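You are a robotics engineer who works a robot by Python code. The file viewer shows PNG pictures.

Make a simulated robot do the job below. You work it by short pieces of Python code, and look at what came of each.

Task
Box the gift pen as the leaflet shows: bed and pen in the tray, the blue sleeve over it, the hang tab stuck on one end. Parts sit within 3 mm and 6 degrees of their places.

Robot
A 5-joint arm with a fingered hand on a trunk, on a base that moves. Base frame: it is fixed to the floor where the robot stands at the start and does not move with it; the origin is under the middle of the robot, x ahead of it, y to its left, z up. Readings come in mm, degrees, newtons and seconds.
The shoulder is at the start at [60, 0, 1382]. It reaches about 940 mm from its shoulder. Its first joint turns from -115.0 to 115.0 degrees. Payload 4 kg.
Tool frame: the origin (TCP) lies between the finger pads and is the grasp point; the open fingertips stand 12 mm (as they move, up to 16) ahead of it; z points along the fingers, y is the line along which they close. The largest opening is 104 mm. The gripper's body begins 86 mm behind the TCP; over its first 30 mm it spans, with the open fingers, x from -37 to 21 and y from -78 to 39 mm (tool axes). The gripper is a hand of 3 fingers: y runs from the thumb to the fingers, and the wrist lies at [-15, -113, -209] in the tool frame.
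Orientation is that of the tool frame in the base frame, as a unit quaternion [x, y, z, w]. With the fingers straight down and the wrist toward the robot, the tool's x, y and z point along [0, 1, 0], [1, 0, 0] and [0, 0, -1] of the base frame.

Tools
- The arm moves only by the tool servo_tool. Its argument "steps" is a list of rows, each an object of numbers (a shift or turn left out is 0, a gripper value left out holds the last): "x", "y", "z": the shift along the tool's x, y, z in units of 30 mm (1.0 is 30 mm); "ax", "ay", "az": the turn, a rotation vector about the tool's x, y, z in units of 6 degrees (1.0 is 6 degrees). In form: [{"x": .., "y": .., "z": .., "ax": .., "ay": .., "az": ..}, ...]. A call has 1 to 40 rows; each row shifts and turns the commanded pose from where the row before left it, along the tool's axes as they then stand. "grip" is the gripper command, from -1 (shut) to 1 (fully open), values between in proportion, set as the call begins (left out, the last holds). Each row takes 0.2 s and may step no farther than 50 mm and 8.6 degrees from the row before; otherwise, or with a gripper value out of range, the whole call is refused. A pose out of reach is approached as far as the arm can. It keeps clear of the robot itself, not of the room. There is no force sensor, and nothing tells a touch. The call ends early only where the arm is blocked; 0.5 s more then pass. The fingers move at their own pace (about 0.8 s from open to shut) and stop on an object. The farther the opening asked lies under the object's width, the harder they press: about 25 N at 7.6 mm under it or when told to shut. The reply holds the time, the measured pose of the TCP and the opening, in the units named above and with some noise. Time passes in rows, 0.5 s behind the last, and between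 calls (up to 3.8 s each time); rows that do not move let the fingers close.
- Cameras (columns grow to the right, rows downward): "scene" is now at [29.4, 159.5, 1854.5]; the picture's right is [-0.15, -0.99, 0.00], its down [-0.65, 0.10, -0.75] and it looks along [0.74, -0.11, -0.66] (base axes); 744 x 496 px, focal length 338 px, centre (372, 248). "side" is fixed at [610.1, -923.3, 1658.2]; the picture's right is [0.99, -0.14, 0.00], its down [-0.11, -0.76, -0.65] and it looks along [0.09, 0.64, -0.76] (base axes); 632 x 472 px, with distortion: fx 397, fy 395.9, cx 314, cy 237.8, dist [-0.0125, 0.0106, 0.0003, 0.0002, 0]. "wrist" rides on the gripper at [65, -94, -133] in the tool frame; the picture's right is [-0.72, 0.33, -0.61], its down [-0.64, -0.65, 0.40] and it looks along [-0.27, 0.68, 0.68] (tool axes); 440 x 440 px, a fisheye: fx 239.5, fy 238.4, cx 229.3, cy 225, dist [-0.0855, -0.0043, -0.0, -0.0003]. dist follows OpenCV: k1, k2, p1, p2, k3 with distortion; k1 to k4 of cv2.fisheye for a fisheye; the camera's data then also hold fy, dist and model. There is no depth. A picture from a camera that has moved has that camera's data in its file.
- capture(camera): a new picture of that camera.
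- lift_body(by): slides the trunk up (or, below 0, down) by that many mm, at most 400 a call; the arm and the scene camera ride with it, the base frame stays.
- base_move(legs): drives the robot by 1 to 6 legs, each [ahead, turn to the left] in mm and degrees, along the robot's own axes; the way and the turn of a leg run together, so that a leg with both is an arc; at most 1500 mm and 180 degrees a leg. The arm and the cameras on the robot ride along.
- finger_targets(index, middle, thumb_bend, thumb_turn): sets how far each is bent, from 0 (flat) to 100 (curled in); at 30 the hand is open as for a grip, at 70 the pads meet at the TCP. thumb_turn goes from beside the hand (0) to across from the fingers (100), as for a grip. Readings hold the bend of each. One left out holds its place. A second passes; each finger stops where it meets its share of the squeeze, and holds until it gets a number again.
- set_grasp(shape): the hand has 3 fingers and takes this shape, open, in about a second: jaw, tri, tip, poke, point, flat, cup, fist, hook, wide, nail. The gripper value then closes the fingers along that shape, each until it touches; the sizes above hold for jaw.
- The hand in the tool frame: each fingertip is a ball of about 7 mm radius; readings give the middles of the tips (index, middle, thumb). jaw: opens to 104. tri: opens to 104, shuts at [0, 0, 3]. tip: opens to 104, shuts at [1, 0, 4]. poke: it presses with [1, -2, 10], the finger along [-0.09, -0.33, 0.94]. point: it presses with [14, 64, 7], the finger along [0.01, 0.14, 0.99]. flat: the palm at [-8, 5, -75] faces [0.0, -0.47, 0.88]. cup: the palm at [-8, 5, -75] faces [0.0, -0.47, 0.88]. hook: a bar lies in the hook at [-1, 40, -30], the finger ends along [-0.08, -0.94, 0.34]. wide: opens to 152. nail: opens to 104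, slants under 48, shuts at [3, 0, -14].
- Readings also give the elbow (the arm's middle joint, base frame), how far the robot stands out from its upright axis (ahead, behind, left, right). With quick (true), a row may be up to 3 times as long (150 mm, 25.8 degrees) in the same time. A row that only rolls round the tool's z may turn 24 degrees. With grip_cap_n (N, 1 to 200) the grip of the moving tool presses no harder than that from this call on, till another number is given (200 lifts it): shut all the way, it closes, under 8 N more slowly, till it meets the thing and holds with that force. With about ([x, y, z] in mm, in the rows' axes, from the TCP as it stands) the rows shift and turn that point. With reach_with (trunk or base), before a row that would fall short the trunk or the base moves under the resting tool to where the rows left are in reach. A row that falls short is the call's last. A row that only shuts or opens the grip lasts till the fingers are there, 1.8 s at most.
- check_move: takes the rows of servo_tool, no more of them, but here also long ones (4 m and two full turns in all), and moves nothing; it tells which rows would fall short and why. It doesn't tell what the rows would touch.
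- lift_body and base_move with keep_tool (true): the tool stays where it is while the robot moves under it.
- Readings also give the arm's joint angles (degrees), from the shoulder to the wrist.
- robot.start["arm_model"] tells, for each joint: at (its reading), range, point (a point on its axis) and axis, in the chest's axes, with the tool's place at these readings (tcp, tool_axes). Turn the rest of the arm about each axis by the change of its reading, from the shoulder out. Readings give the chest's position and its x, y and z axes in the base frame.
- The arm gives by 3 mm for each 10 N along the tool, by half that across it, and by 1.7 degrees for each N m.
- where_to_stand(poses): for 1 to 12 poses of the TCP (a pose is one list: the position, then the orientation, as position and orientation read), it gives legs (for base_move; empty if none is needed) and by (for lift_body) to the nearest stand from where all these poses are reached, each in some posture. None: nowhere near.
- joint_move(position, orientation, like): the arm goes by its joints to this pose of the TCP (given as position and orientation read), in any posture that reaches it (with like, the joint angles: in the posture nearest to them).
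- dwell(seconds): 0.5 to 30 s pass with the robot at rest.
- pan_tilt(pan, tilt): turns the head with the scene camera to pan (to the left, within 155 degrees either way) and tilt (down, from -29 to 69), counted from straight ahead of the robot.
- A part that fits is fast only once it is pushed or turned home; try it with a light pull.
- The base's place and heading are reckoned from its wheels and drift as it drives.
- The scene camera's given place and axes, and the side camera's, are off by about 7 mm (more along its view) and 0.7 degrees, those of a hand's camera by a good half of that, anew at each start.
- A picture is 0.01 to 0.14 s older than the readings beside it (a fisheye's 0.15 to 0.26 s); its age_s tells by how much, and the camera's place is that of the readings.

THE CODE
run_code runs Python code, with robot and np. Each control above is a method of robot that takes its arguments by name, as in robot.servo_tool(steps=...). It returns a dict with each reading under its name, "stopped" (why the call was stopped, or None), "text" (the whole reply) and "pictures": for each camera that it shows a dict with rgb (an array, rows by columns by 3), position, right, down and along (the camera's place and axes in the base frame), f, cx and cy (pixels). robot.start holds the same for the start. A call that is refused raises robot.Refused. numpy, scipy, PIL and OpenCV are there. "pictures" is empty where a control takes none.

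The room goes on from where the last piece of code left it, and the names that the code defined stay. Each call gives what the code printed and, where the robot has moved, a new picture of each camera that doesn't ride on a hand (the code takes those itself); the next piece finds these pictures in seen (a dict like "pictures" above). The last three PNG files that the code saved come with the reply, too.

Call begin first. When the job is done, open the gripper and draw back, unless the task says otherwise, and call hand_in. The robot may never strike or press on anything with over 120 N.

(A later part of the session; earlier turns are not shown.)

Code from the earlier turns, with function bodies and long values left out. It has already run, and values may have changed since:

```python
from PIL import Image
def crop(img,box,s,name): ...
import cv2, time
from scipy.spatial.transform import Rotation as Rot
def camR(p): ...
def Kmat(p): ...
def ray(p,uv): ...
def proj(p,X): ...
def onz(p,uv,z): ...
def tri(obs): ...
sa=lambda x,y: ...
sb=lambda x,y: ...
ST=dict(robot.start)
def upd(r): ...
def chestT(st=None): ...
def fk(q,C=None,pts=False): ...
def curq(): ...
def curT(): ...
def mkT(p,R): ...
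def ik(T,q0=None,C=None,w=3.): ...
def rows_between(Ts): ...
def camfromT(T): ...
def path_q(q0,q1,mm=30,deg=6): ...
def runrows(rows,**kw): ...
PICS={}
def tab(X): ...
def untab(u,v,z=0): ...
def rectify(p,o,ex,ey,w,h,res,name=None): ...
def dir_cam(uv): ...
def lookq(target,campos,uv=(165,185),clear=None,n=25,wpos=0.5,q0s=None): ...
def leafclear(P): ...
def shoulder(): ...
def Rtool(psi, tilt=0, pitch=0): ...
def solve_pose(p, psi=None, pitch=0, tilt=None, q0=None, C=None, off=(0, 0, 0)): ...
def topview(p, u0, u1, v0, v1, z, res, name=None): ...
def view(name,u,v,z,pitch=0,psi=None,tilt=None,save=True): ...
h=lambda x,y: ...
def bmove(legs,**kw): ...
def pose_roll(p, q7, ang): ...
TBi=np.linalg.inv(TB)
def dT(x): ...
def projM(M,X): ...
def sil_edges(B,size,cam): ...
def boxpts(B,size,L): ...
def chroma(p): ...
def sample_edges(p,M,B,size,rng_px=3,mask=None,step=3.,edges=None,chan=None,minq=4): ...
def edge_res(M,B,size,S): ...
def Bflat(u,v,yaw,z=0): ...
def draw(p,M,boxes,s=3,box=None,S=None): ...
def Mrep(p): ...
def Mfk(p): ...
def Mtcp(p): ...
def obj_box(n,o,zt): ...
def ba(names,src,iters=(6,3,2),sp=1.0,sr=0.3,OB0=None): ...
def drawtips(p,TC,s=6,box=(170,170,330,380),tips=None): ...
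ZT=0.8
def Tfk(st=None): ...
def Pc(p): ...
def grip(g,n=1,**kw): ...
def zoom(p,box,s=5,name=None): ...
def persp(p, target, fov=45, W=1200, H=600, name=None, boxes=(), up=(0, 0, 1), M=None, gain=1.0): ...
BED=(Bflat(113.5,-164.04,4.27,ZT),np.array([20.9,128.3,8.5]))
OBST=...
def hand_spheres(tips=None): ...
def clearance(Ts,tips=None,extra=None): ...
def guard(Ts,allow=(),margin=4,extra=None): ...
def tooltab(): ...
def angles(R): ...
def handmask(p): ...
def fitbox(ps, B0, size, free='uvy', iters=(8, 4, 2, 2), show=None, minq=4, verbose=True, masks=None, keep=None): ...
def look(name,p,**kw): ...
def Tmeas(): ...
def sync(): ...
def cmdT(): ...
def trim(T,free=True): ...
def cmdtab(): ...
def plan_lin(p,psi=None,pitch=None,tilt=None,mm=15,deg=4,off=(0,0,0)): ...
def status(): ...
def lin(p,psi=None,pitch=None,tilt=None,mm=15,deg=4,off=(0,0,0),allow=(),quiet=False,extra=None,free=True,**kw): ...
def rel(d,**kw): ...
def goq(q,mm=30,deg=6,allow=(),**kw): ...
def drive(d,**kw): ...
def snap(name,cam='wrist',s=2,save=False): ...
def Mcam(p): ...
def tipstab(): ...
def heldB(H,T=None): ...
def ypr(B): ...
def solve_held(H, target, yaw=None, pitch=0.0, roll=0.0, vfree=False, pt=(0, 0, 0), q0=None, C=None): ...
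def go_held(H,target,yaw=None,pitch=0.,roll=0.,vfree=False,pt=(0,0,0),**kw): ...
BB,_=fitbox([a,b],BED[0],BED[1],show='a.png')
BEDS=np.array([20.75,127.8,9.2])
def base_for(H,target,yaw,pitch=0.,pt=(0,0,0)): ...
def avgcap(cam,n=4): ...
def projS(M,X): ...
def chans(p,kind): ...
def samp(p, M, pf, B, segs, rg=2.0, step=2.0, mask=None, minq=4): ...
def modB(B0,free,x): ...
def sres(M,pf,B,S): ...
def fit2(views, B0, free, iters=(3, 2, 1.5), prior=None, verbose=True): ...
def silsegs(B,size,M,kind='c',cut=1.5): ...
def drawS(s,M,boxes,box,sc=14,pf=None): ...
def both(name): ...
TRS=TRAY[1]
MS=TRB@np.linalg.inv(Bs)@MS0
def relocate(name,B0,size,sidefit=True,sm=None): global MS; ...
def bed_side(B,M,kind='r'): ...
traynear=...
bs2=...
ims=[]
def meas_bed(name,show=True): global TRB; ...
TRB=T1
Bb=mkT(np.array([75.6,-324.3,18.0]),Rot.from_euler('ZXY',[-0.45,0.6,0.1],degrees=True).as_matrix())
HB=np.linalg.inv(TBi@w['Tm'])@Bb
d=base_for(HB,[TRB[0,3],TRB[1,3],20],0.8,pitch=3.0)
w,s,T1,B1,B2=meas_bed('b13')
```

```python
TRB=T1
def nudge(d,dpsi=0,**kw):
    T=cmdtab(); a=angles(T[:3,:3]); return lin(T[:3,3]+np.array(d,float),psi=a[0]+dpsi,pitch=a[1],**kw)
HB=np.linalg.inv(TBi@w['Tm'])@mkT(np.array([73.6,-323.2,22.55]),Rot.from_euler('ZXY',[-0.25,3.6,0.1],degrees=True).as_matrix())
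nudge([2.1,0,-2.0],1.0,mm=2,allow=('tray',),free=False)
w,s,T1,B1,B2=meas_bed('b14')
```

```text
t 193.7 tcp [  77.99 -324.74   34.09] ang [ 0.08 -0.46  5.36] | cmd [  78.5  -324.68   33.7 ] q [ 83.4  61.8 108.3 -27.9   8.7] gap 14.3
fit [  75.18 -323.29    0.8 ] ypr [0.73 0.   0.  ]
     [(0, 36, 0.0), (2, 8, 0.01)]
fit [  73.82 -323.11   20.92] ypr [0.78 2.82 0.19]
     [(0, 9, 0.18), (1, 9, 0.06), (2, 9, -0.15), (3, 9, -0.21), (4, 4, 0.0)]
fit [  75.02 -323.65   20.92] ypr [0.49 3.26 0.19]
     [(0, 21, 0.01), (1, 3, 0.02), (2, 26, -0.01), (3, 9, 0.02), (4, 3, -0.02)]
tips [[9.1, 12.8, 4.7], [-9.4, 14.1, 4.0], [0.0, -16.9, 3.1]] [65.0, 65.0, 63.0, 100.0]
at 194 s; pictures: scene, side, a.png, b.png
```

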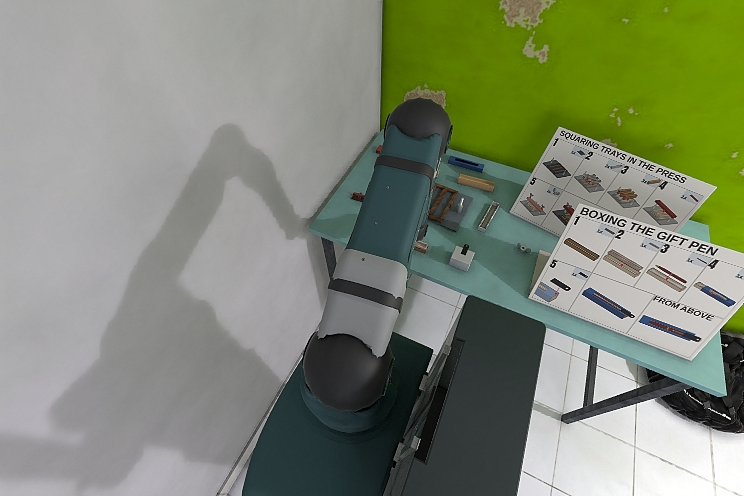

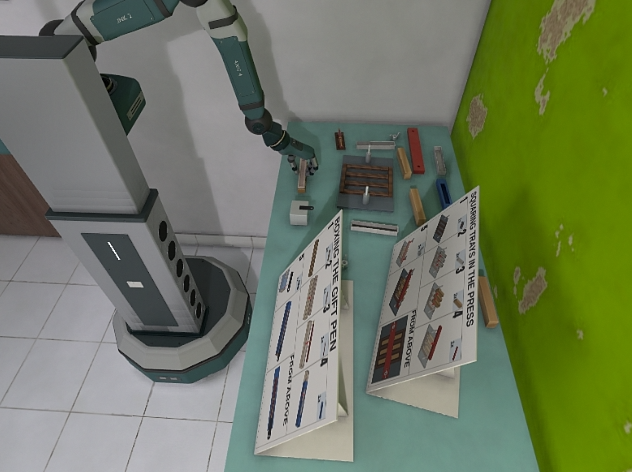

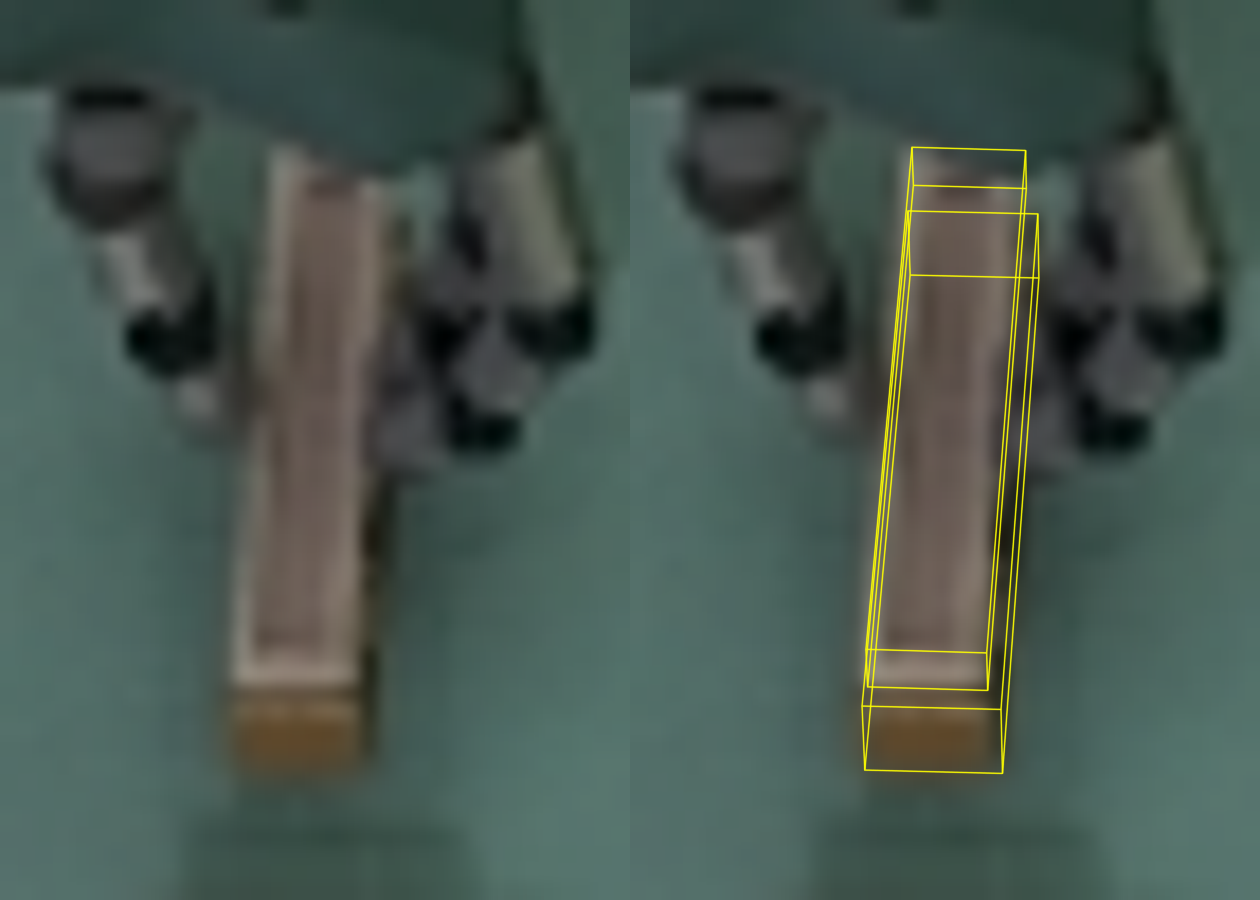

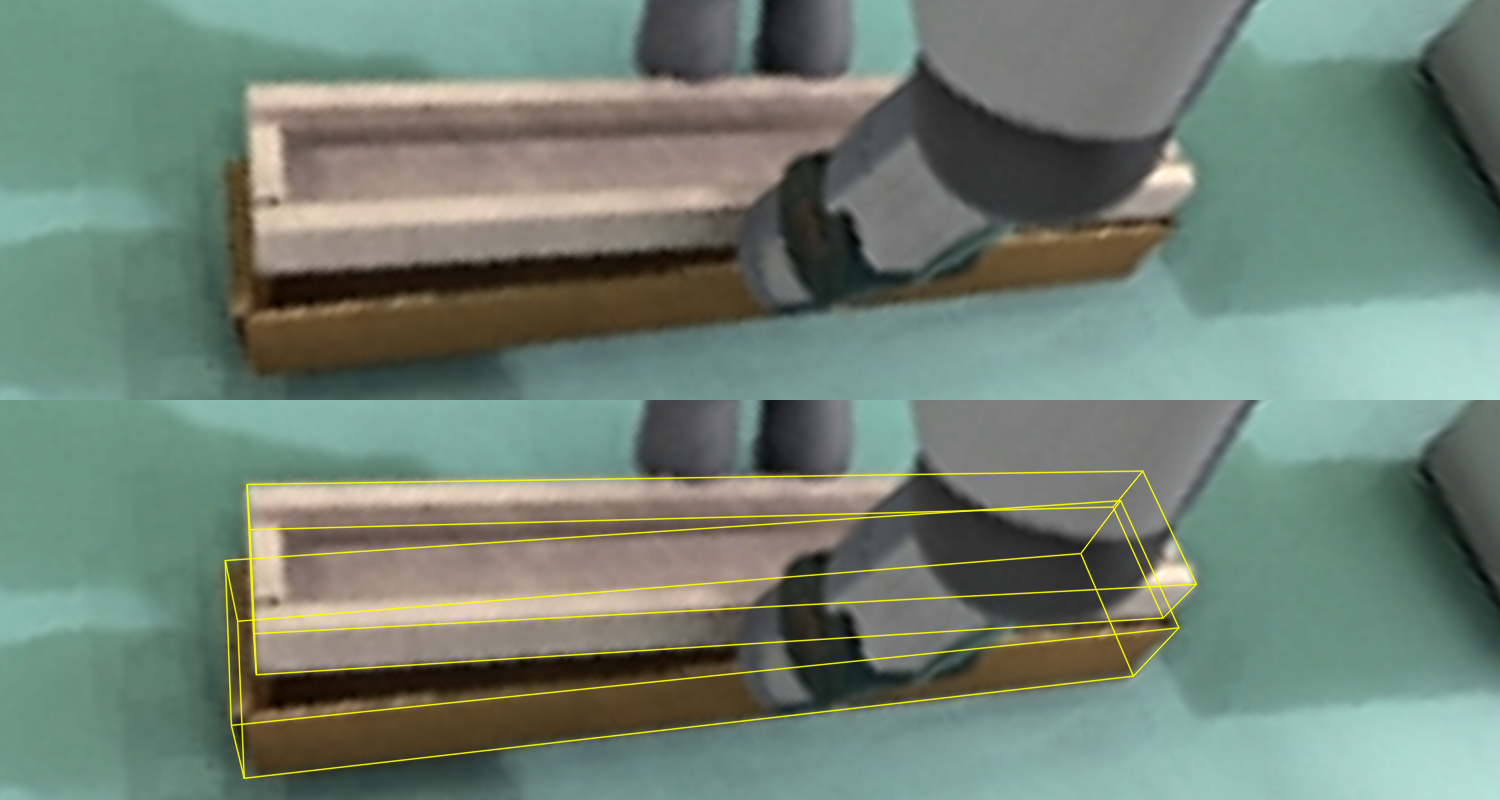

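```python
nudge([0.1,0,-4.5],0,mm=1.5,allow=('tray',),free=False)
w,s,T1,B1,B2=meas_bed('b15')
```

```text
t 195.3 tcp [  77.98 -325.37   28.97] ang [ 0.08 -0.39  5.35] | cmd [  78.6  -324.68   29.2 ] q [ 83.4  62.5 107.9 -28.1   8.7] gap 14.3
fit [  75.4  -323.78    0.8 ] ypr [0.87 0.   0.  ]
     [(0, 33, -0.01), (2, 8, 0.01)]
fit [  74.06 -323.79   16.12] ypr [0.78 2.82 0.19]
     [(0, 9, 0.21), (1, 9, 0.07), (2, 9, -0.13), (3, 9, -0.3), (4, 4, 0.01)]
fit [  75.61 -324.26   16.45] ypr [0.41 3.   0.19]
     [(0, 21, 0.01), (1, 3, -0.2), (2, 26, -0.01), (3, 9, -0.0), (4, 2, -0.03)]
tips [[9.1, 12.8, 4.7], [-9.4, 14.1, 4.0], [0.0, -16.9, 3.1]] [65.0, 65.0, 63.0, 100.0]
at 196 s; pictures: scene, side, a.png, b.png
```

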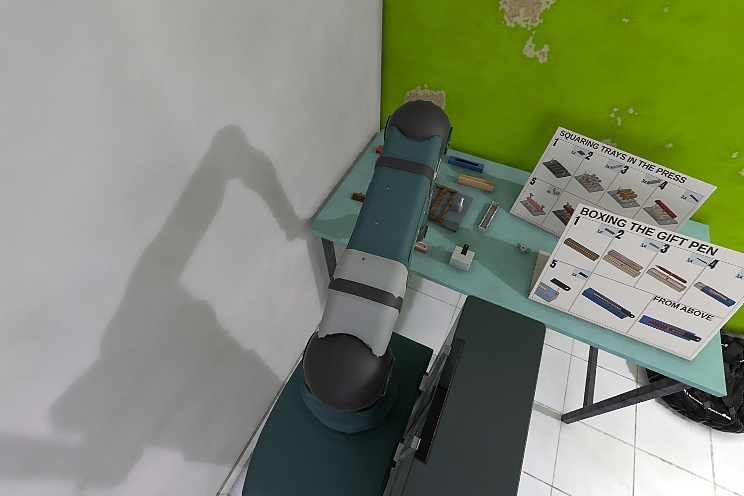

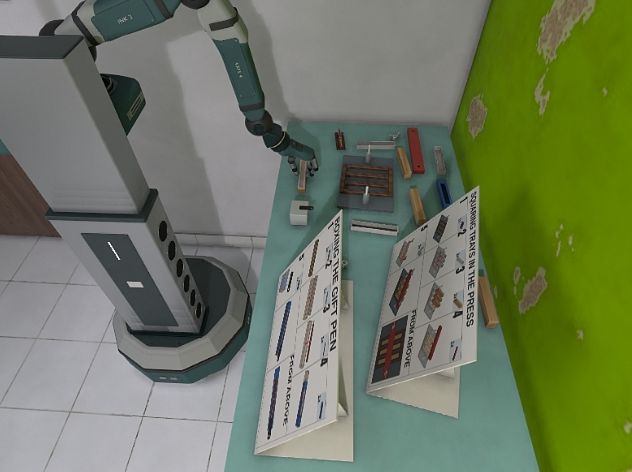

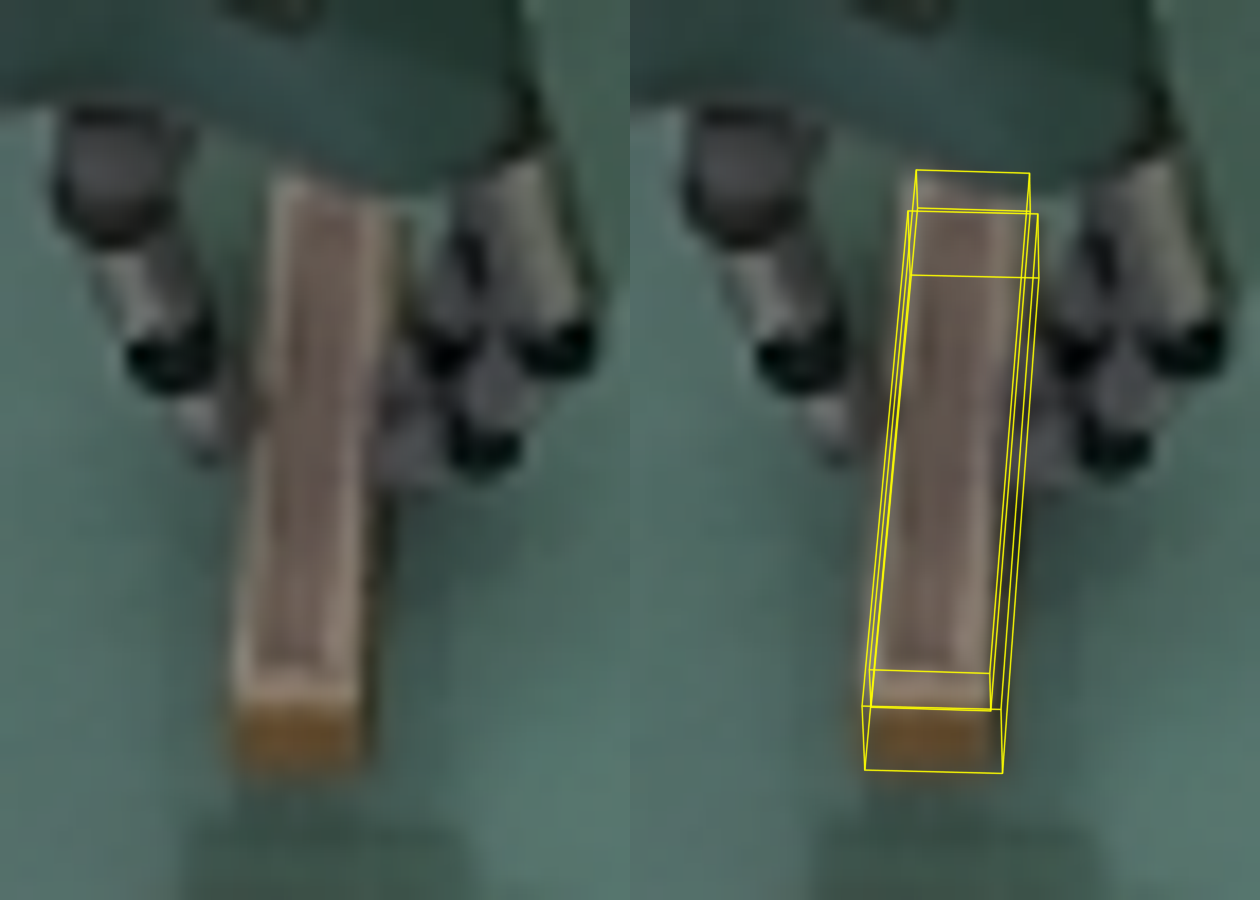

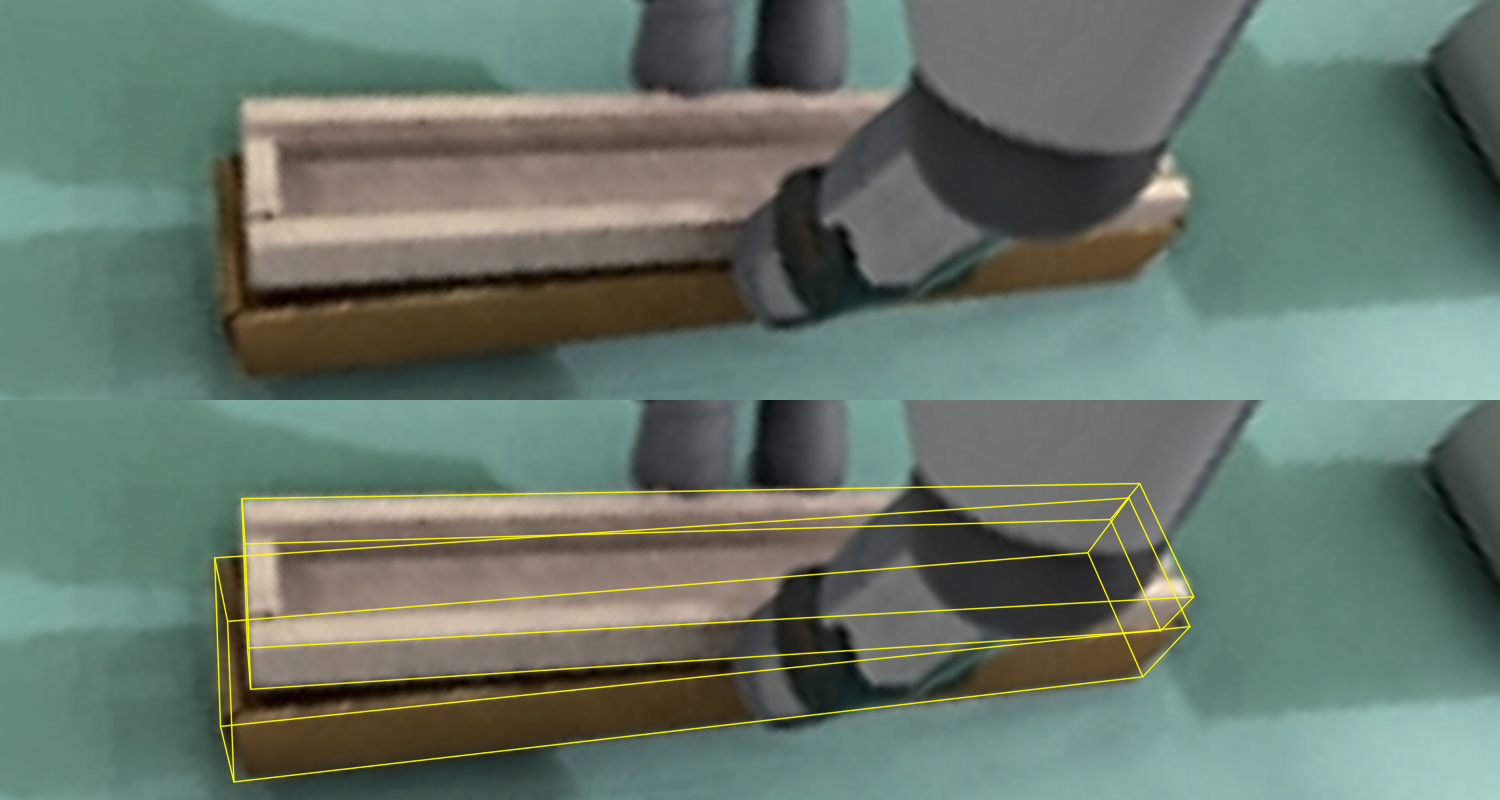

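```python
nudge([0,0,-3.5],0.15,mm=1.2,allow=('tray',),free=False)
w,s,T1,B1,B2=meas_bed('b16')
```

```text
t 196.9 tcp [  78.25 -324.93   26.17] ang [ 0.08 -0.4   5.35] | cmd [  78.6  -324.68   25.7 ] q [ 83.4  63.  107.5 -28.2   8.7] gap 14.9
fit [  75.45 -323.9     0.8 ] ypr [0.96 0.   0.  ]
     [(0, 32, 0.01), (2, 8, -0.0)]
fit [  74.71 -321.3    13.19] ypr [0.33 2.82 0.19]
     [(0, 9, 0.06), (1, 9, 0.43), (2, 9, -0.08), (3, 9, -0.12), (4, 4, -0.02)]
fit [  75.93 -319.88   13.95] ypr [-1.73 -0.55  0.19]
     [(0, 20, 0.01), (1, 3, -0.41), (2, 25, 0.07), (3, 2, 0.13), (4, 3, -0.36)]
tips [[8.1, 14.1, 3.8], [-9.4, 14.1, 4.0], [0.0, -16.9, 3.1]] [65.0, 65.0, 63.0, 100.0]
at 197 s; pictures: scene, side, a.png, b.png
```

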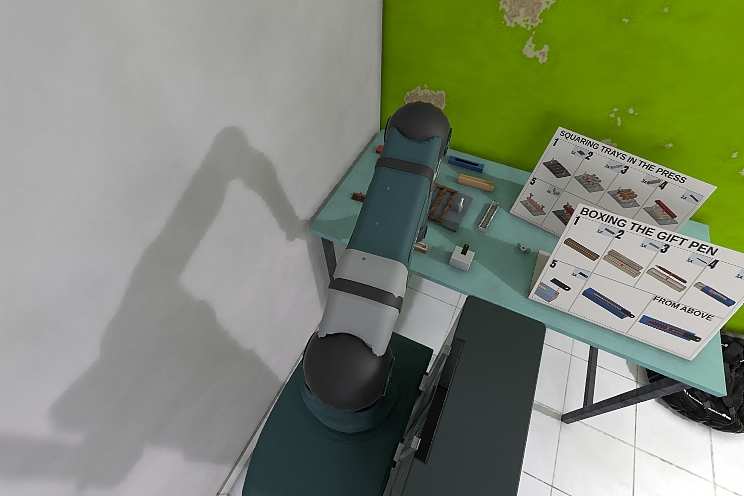

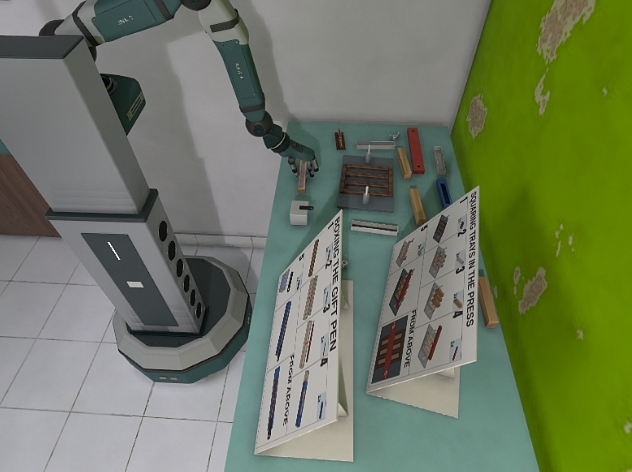

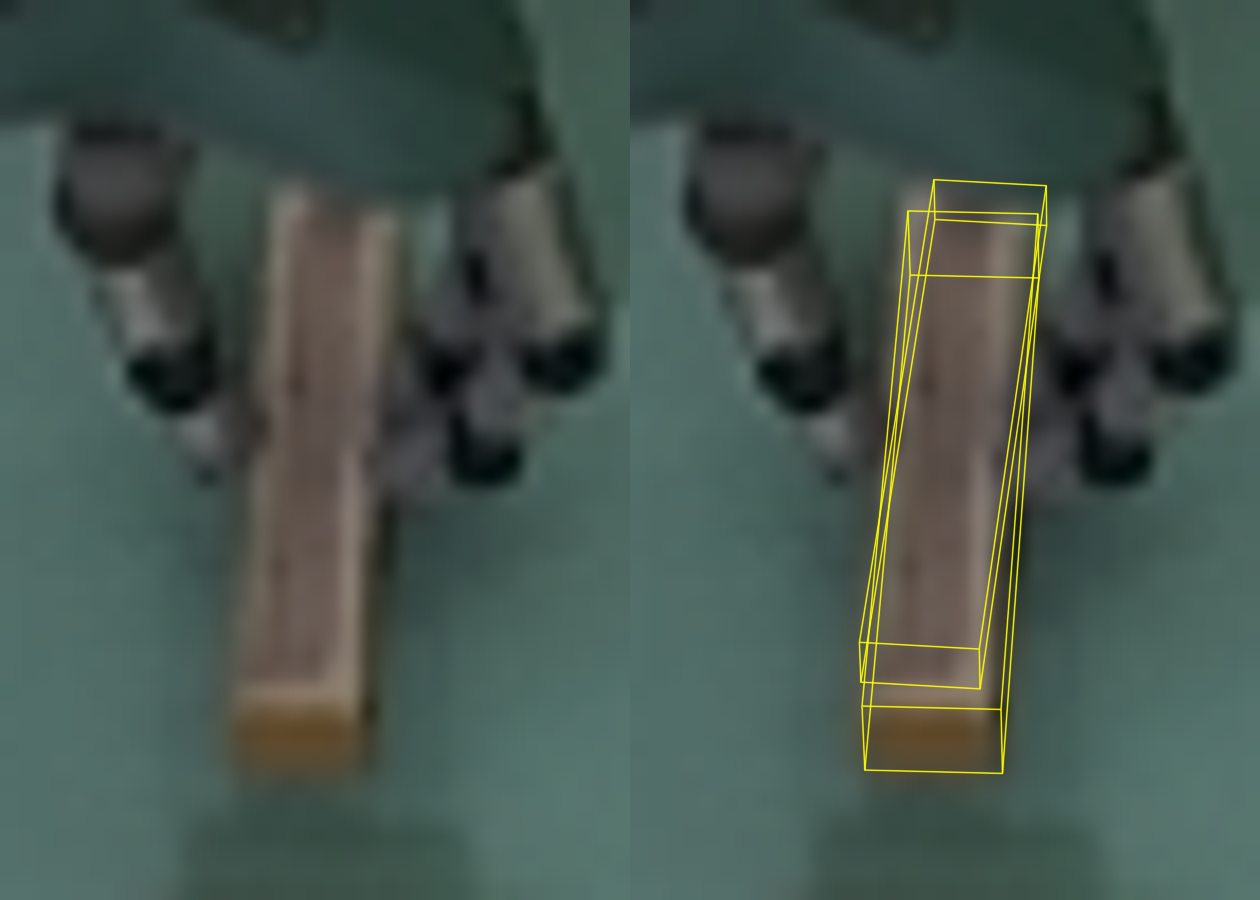

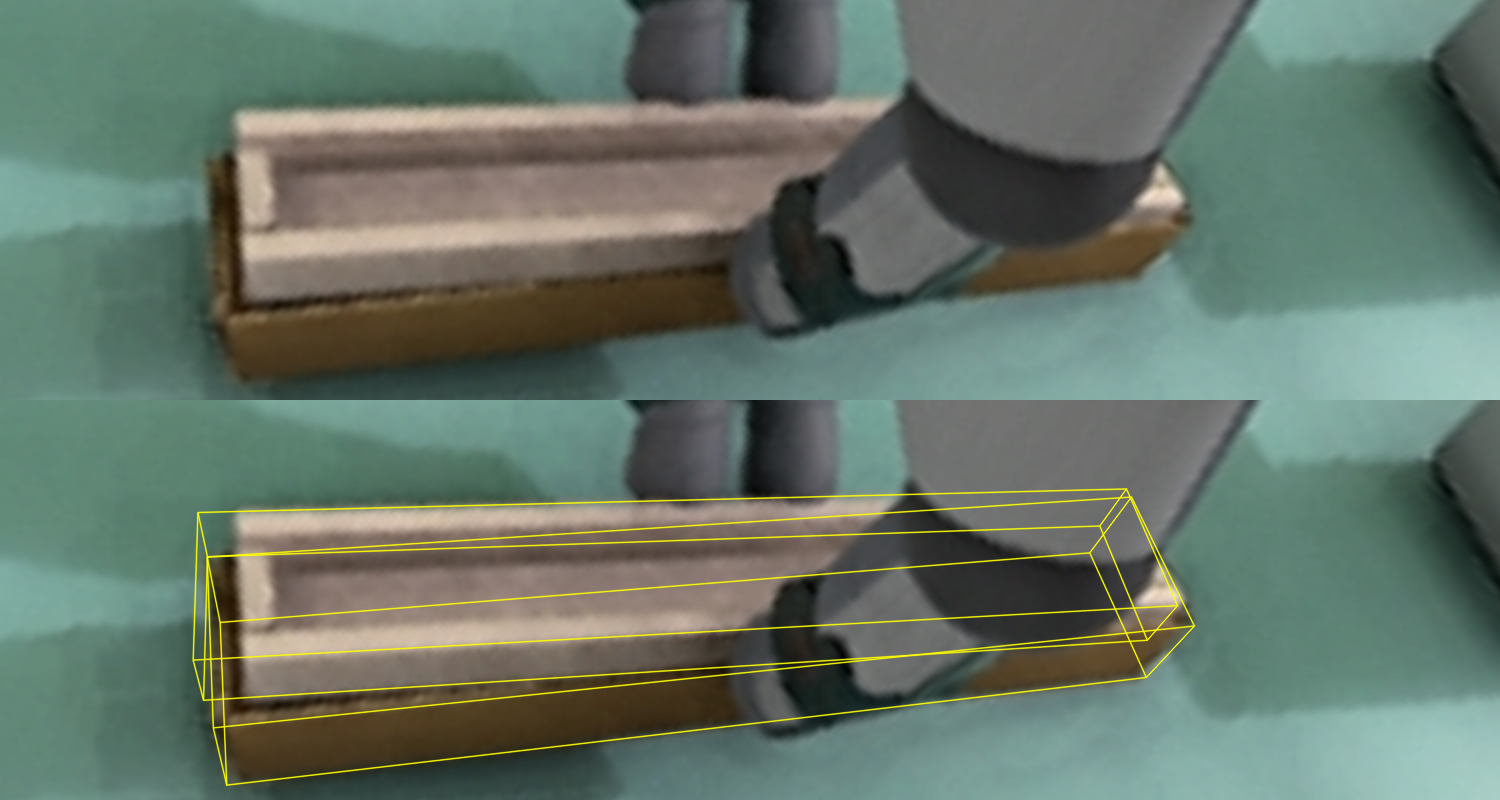

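```python
nudge([0,0.4,-1.0],0,mm=1.2,allow=('tray',),free=False)
grip(-0.42,3)
rel([0,0,30],mm=6,allow=('tray',),free=False)
w=look('b17',[80,-375,75],pitch=20,tilt=0)
w,s=both('b17'); TRB,_=fitbox([w],TRB,TRS,iters=(4,2,2))
Image.fromarray(np.concatenate([persp(w,(75,-325,10),50,1500,400,up=(1,0,1),gain=1.5)],0)).save('b.png'); zoom(s,(285,150,320,200),18,'a.png');
```

```text
t 197.9 tcp [  78.31 -324.81   25.16] ang [ 0.08 -0.4   5.35] | cmd [  78.6  -324.28   24.7 ] q [ 83.4  63.2 107.4 -28.3   8.7] gap 15.0
gap 28.8 bend [58.0, 58.0, 60.0, 100.0] tips [[8.5, 21.9, 4.2], [-8.0, 22.3, 3.7], [-0.3, -22.6, 2.9]] 
t 200.7 tcp [  79.06 -324.45   55.26] ang [ 0.08 -0.47  5.36] | cmd [  78.6  -324.28   54.7 ] q [ 83.4  58.4 110.2 -26.4   8.7] gap 28.9
t 202.1 tcp [  80.15 -375.44   75.21] ang [ 2.33 20.19 -0.08] | cmd [  80.05 -375.15   75.07] q [88.3 56.4 97.1  9.6 -0.3] gap 28.9
fit [  75.1  -324.19    0.8 ] yaw,pitch,roll [1.02 0.   0.  ] size [ 24.  134.3  15.1] n 156 med|e| 0.21
at 203 s; pictures: scene, side, b.png, a.png
```

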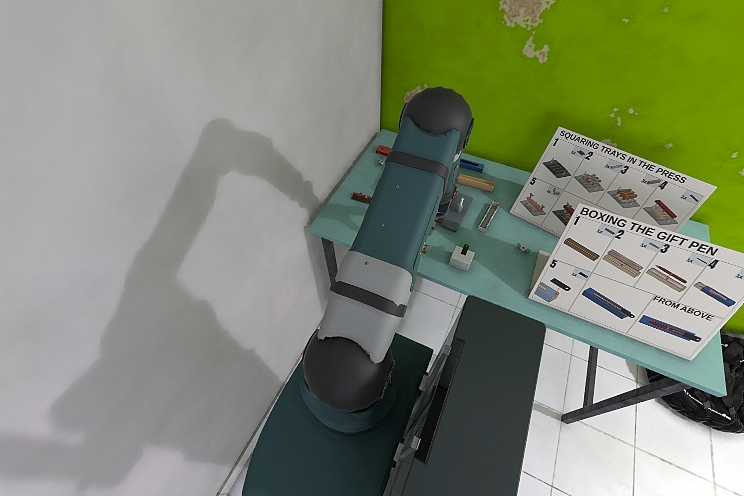

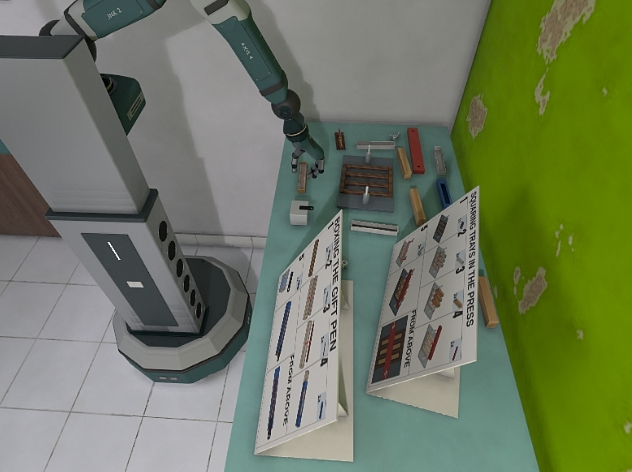

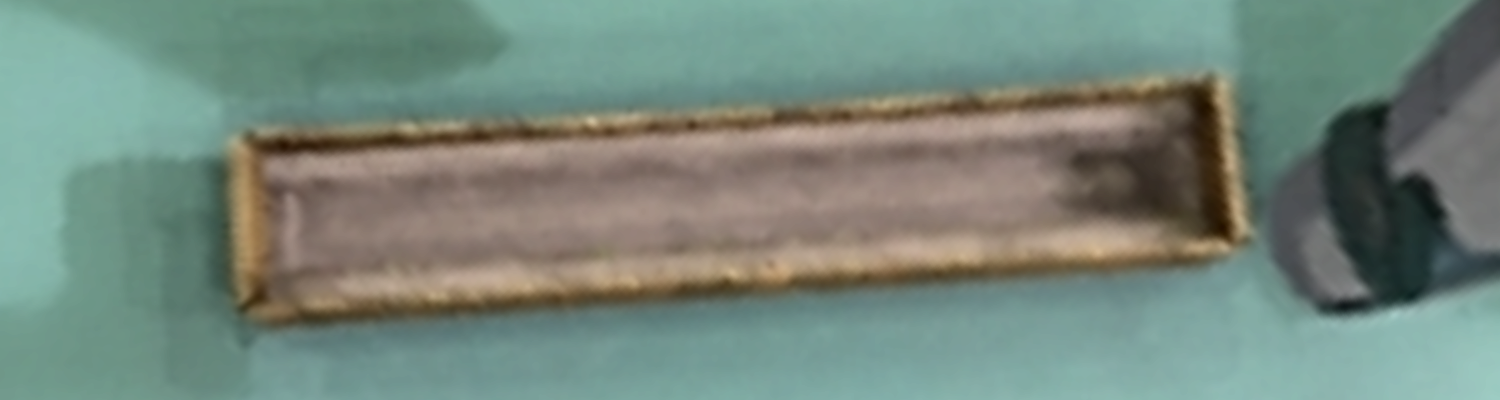

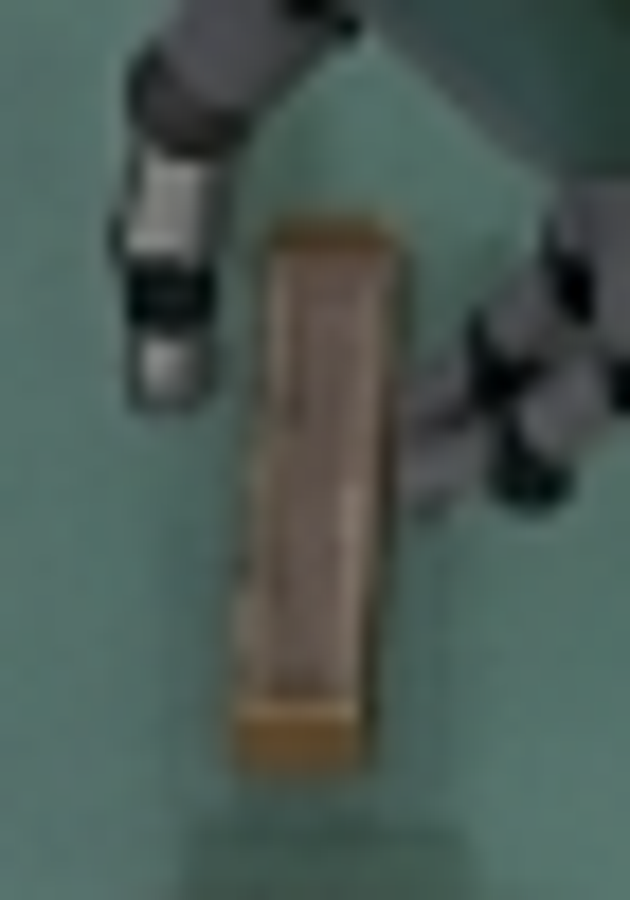

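```python
OBST['tray']=(TRB,TRS)
w=look('b18',[45,-360,45],pitch=-10,tilt=0); w=avgcap('wrist',3); PICS['b18']=w
T2,_=fitbox([w],TRB,TRS,iters=(4,2,2)); Bi=T2.copy(); Bi[2,3]+=1.0
Image.fromarray(np.concatenate([persp(w,(75,-325,10),55,1500,380,up=(1,0,1),gain=1.5),persp(w,(75,-325,10),55,1500,380,up=(1,0,1),gain=1.5,boxes=[(Bi,BEDS)])],0)).save('a.png')
lin([110,-350,90],pitch=0,tilt=0,mm=25)
drive(float(-258-tab(shoulder())[1]))
upd(robot.set_grasp(shape='tri')); grip(-0.3,1)
w1=look('p1',[195,-165,85],pitch=22,tilt=0); w1=avgcap('wrist',3); PICS['p1']=w1
w2_=look('p2',[150,-165,50],pitch=-12,tilt=0); w2_=avgcap('wrist',3); PICS['p2']=w2_
Image.fromarray(np.concatenate([persp(w1,(187,-112,20),45,1500,450,up=(1,0,1),gain=1.7),persp(w2_,(187,-112,20),50,1500,450,up=(1,0,1),gain=1.7)],0)).save('b.png')
```

```text
t 204.7 tcp [  43.6  -360.17   45.26] ang [  4.18 -10.12  -0.13] | cmd [  44.65 -360.04   45.06] q [ 86.4  61.1 120.  -48.2  -0.2] gap 28.9
fit [  75.63 -323.95    0.8 ] yaw,pitch,roll [0.96 0.   0.  ] size [ 24.  134.3  15.1] n 131 med|e| 0.21
t 206.9 tcp [ 110.8  -350.21   91.07] ang [4.53 0.   0.04] | cmd [ 110.16 -350.04   90.21] q [ 85.8  54.4 106.6 -18.    0.1] gap 28.9
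base tab [-446.43 -325.73] hd 90.44999999999999 shoulder [-449.44 -262.26  455.28] tcp [ 108.71 -200.12   90.3 ]
gap 36.6 bend [56.0, 56.0, 55.0, 100.0] tips [[9.2, 25.9, 3.6], [-8.5, 24.8, 4.2], [-0.2, -26.0, 3.3]] 
t 213.3 tcp [ 193.84 -166.44   84.29] ang [ 7.49 22.06 -0.1 ] | cmd [ 194.42 -165.72   84.64] q [83.3 71.4 60.1 33.6 -0.4] gap 37.4
t 215.6 tcp [ 149.73 -164.69   50.27] ang [  7.62 -12.31   0.19] | cmd [ 149.91 -164.9    50.09] q [ 82.7  65.2  99.9 -34.4   0.2] gap 37.4
at 216 s; pictures: scene, side, a.png, b.png
```

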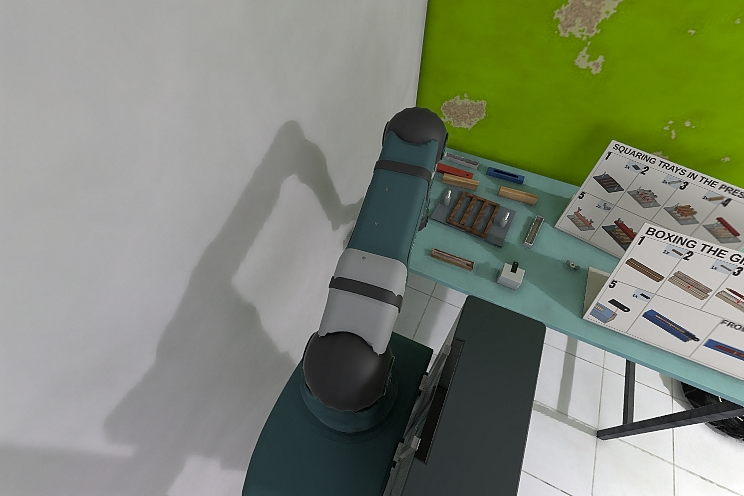

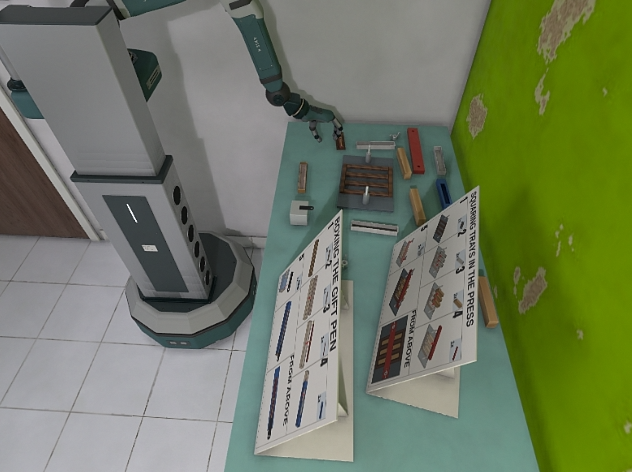

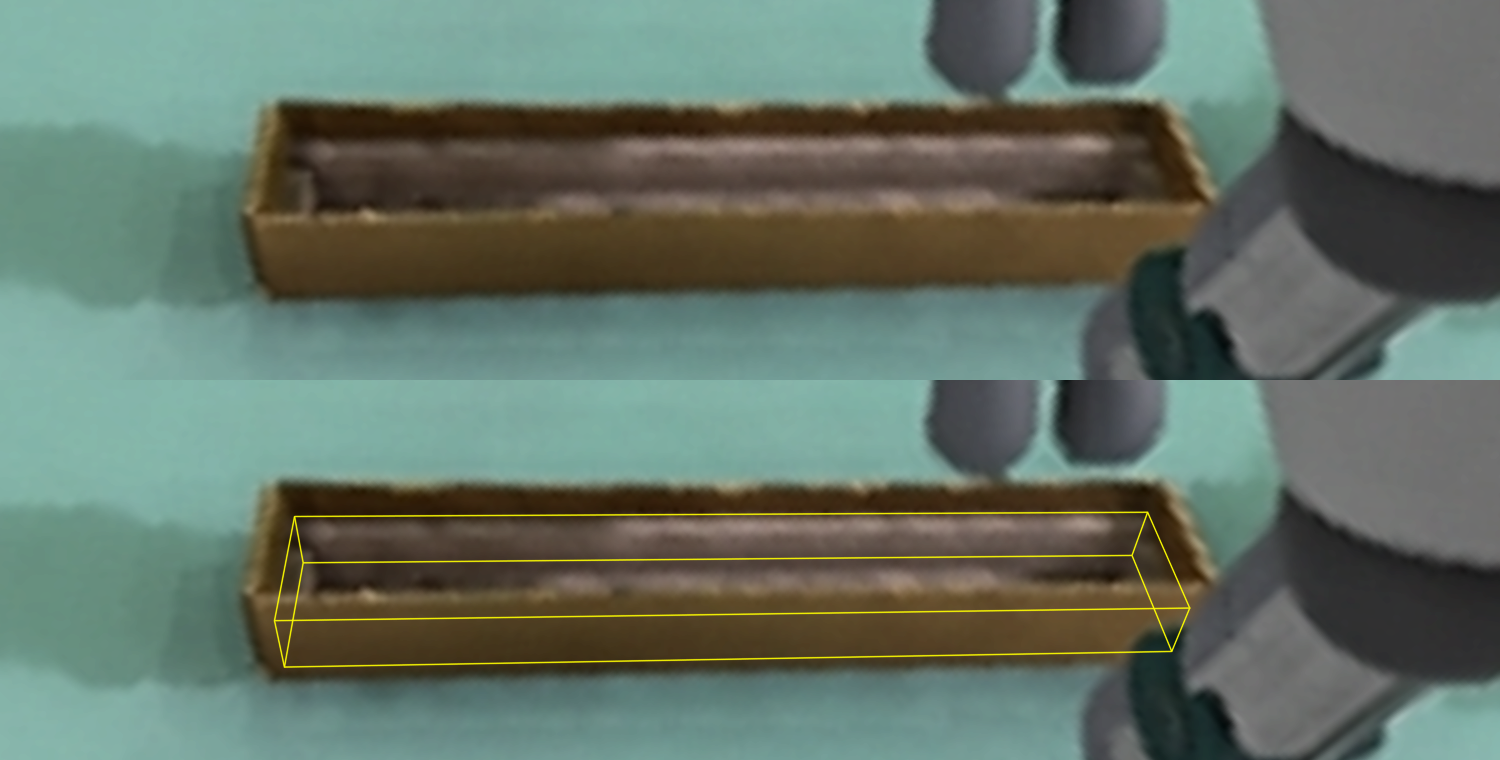

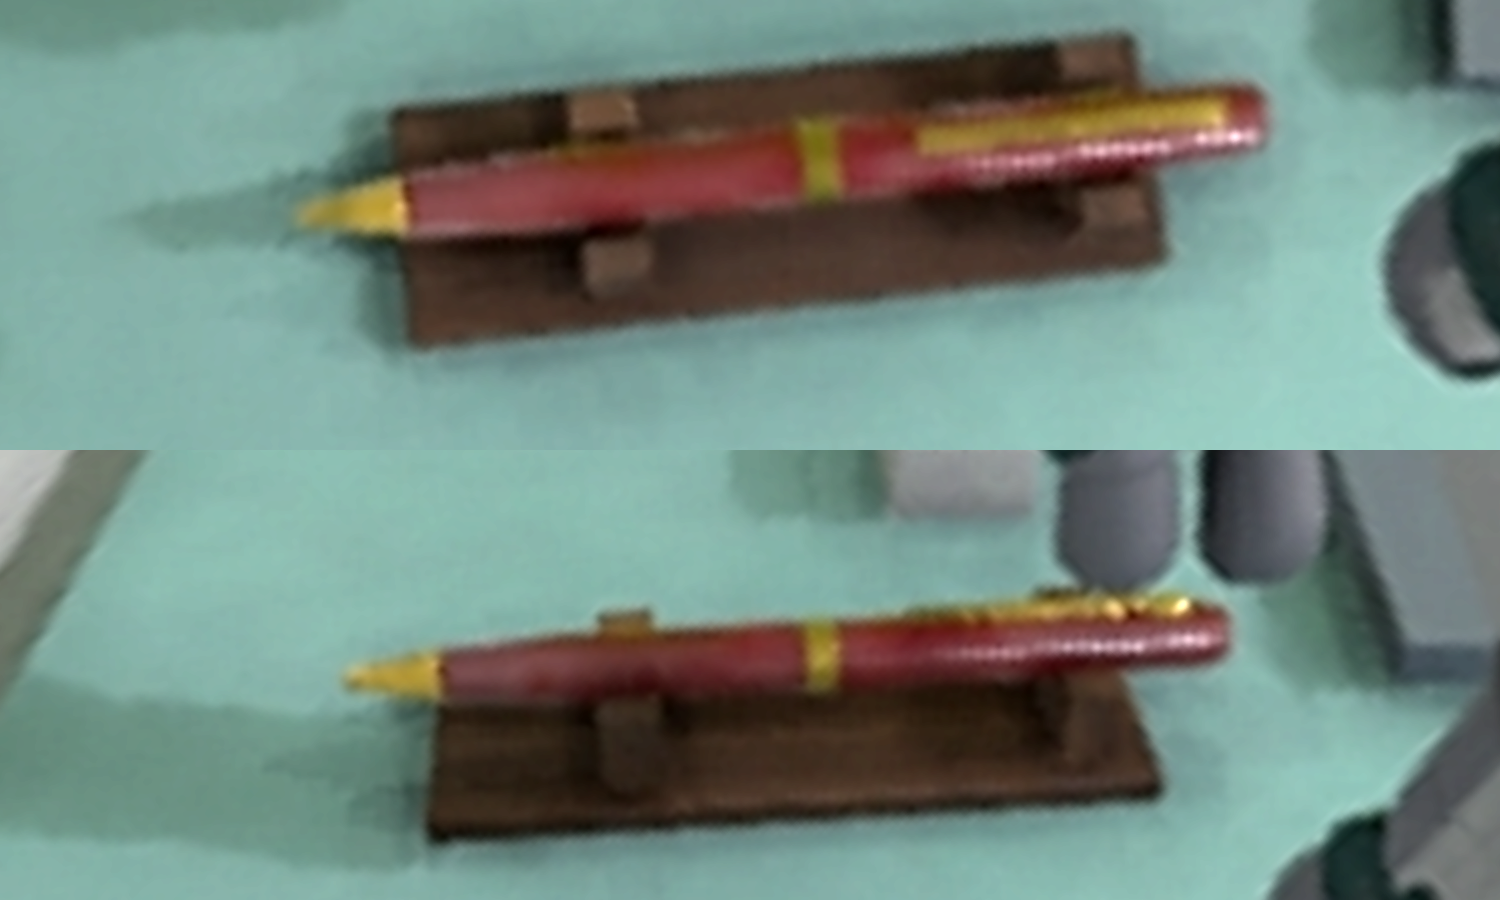

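```python
def prays(p,target,fov,W,H,pts,up=(1,0,1),M=None):
    M=Mcam(p) if M is None else M; o=M[:3,3]; z=np.array(target,float)-o; z/=np.linalg.norm(z); x=np.cross(z,up); x/=np.linalg.norm(x); y=np.cross(z,x); f=W/2/np.tan(np.radians(fov/2))
    pts=np.array(pts,float); d=(pts[:,:1]-W/2)/f*x+(pts[:,1:]-H/2)/f*y+z
    return o,d/np.linalg.norm(d,axis=1,keepdims=True)
def tri2(*R):
    out=[]
    for k in range(len(R[0][1])):
        A=np.zeros((3,3));b=np.zeros(3)
        for o,d in R: Mx=np.eye(3)-np.outer(d[k],d[k]); A+=Mx; b+=Mx@o
        X=np.linalg.solve(A,b); out.append(np.r_[X,max(np.linalg.norm(np.cross(X-o,d[k])) for o,d in R)])
    return np.array(out)
def rayz(R,z): o,d=R; return o+d*((z-o[2])/d[:,2])[:,None]
R1=prays(w1,(187,-112,20),45,1500,450,[(295,216),(405,206),(820,161),(1268,116),(918,141),(1226,110),(410,347),(1167,262),(600,108),(1095,55)])
R2=prays(w2_,(187,-112,20),50,1500,450,[(343,231),(441,224),(823,206),(1230,183),(908,163),(1195,150),(428,388),(1163,343),(625,168),(1062,143)])
X=tri2(R1,R2); print(X); print(np.linalg.norm(X[0,:3]-X[3,:3]),np.degrees(np.arctan2(X[3,0]-X[0,0],X[0,1]-X[3,1])))
print(rayz(prays(w1,(187,-112,20),45,1500,450,[(818,122),(824,200)]),X[2,2]))
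print(rayz(prays(PICS['b1'],boxpts(BB,BED[1],np.array([[0,0,.5]]))[0],2*np.degrees(np.arctan(128.3*0.68/np.linalg.norm(Mcam(PICS['b1'])[:3,3]-boxpts(BB,BED[1],np.array([[0,0,.5]]))[0]))),1300,380,[(194,228),(1098,137),(640,137),(646,225)]),10))
```

```text
[[ 190.18  -57.02   16.38    0.39]
 [ 190.97  -70.29   16.92    0.23]
 [ 195.55 -121.45   16.2     0.4 ]
 [ 199.87 -177.67   16.68    0.3 ]
 [ 196.25 -132.76   23.03    0.32]
 [ 199.27 -171.14   22.73    0.86]
 [ 175.51  -68.76    1.44    0.42]
 [ 184.07 -167.8     1.4     0.36]
 [ 202.63  -94.23   17.34    0.22]
 [ 207.99 -155.91   17.55    0.03]]
121.03417656898158 4.590853946634432
[[ 200.5  -120.98   16.2 ]
 [ 190.6  -121.36   16.2 ]]
[[ 110.1  -107.65   10.  ]
 [ 118.97 -227.04   10.  ]
 [ 120.84 -165.41   10.  ]
 [ 108.57 -165.61   10.  ]]
at 216 s; pictures: none, as the robot has not moved
```

```python
lin([170,-140,60],pitch=0,psi=4.6,mm=20)
upd(robot.set_grasp(shape='tip')); grip(-0.5,2)
PEN=mkT(np.array([195.2,-117.3,16.5]),Rot.from_euler('z',4.6,degrees=True).as_matrix())
OBST['pen']=(Bflat(195.5,-119,4.6,ZT),[32,100,4]); OBST['penbody']=(Bflat(195.2,-117.3,4.6,11.5),[10,121,11])
gp=PEN[:3,3]+PEN[:3,1]*(-5); OFF=(0.3,0,3.6)
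lin([gp[0],gp[1],45],psi=4.6,pitch=0,off=OFF,mm=15)
lin([gp[0],gp[1],17.3],psi=4.6,pitch=0,off=OFF,mm=6,allow=('penbody',))
w,s=both('p3'); print((tipstab()-PEN[:3,3])@PEN[:3,:3])
def penlines(im,B,col=(255,255,0)):
    # axis marks: tip, band, cap end, clip line
    for a,b in [((0,60.4,0),(0,-60.4,0)),((0,-15.5,6.3),(0,-54,6.3))]:
        c=persp.pj(np.array([a,b],float)@B[:3,:3].T+B[:3,3]); cv2.line(im,tuple((c[0]*16).astype(int)),tuple((c[1]*16).astype(int)),col,1,cv2.LINE_AA,4)
    return im
im=persp(w,PEN[:3,3],58,1500,600,up=(1,0,1),gain=1.7); Image.fromarray(penlines(im,PEN)).save('b.png'); zoom(s,(315,110,365,165),16,'a.png');
```

```text
t 217.4 tcp [ 172.17 -139.92   59.11] ang [ 4.43 -0.03  3.72] | cmd [ 170.54 -139.98   59.78] q [ 81.1  64.7  88.3 -10.2   6.2] gap 37.4
gap 26.8 bend [60.0, 93.0, 60.0, 100.0] tips [[0.0, 20.4, 4.5], [-7.6, -4.1, -47.3], [-0.9, -20.7, 2.4]] 
t 221.3 tcp [ 195.77 -122.37   49.04] ang [4.58 0.24 4.48] | cmd [ 195.67 -122.76   48.66] q [80.  69.  80.  -6.   7.4] gap 26.4
t 222.7 tcp [ 196.53 -123.02   20.97] ang [4.63 0.18 4.44] | cmd [ 195.82 -122.89   20.89] q [80.  73.1 77.1 -7.3  7.3] gap 26.4
[[ 19.26  -5.79   0.52]
 [ -3.63 -17.11  50.89]
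 [-20.43  -6.59   1.93]]
at 223 s; pictures: scene, side, b.png, a.png
```

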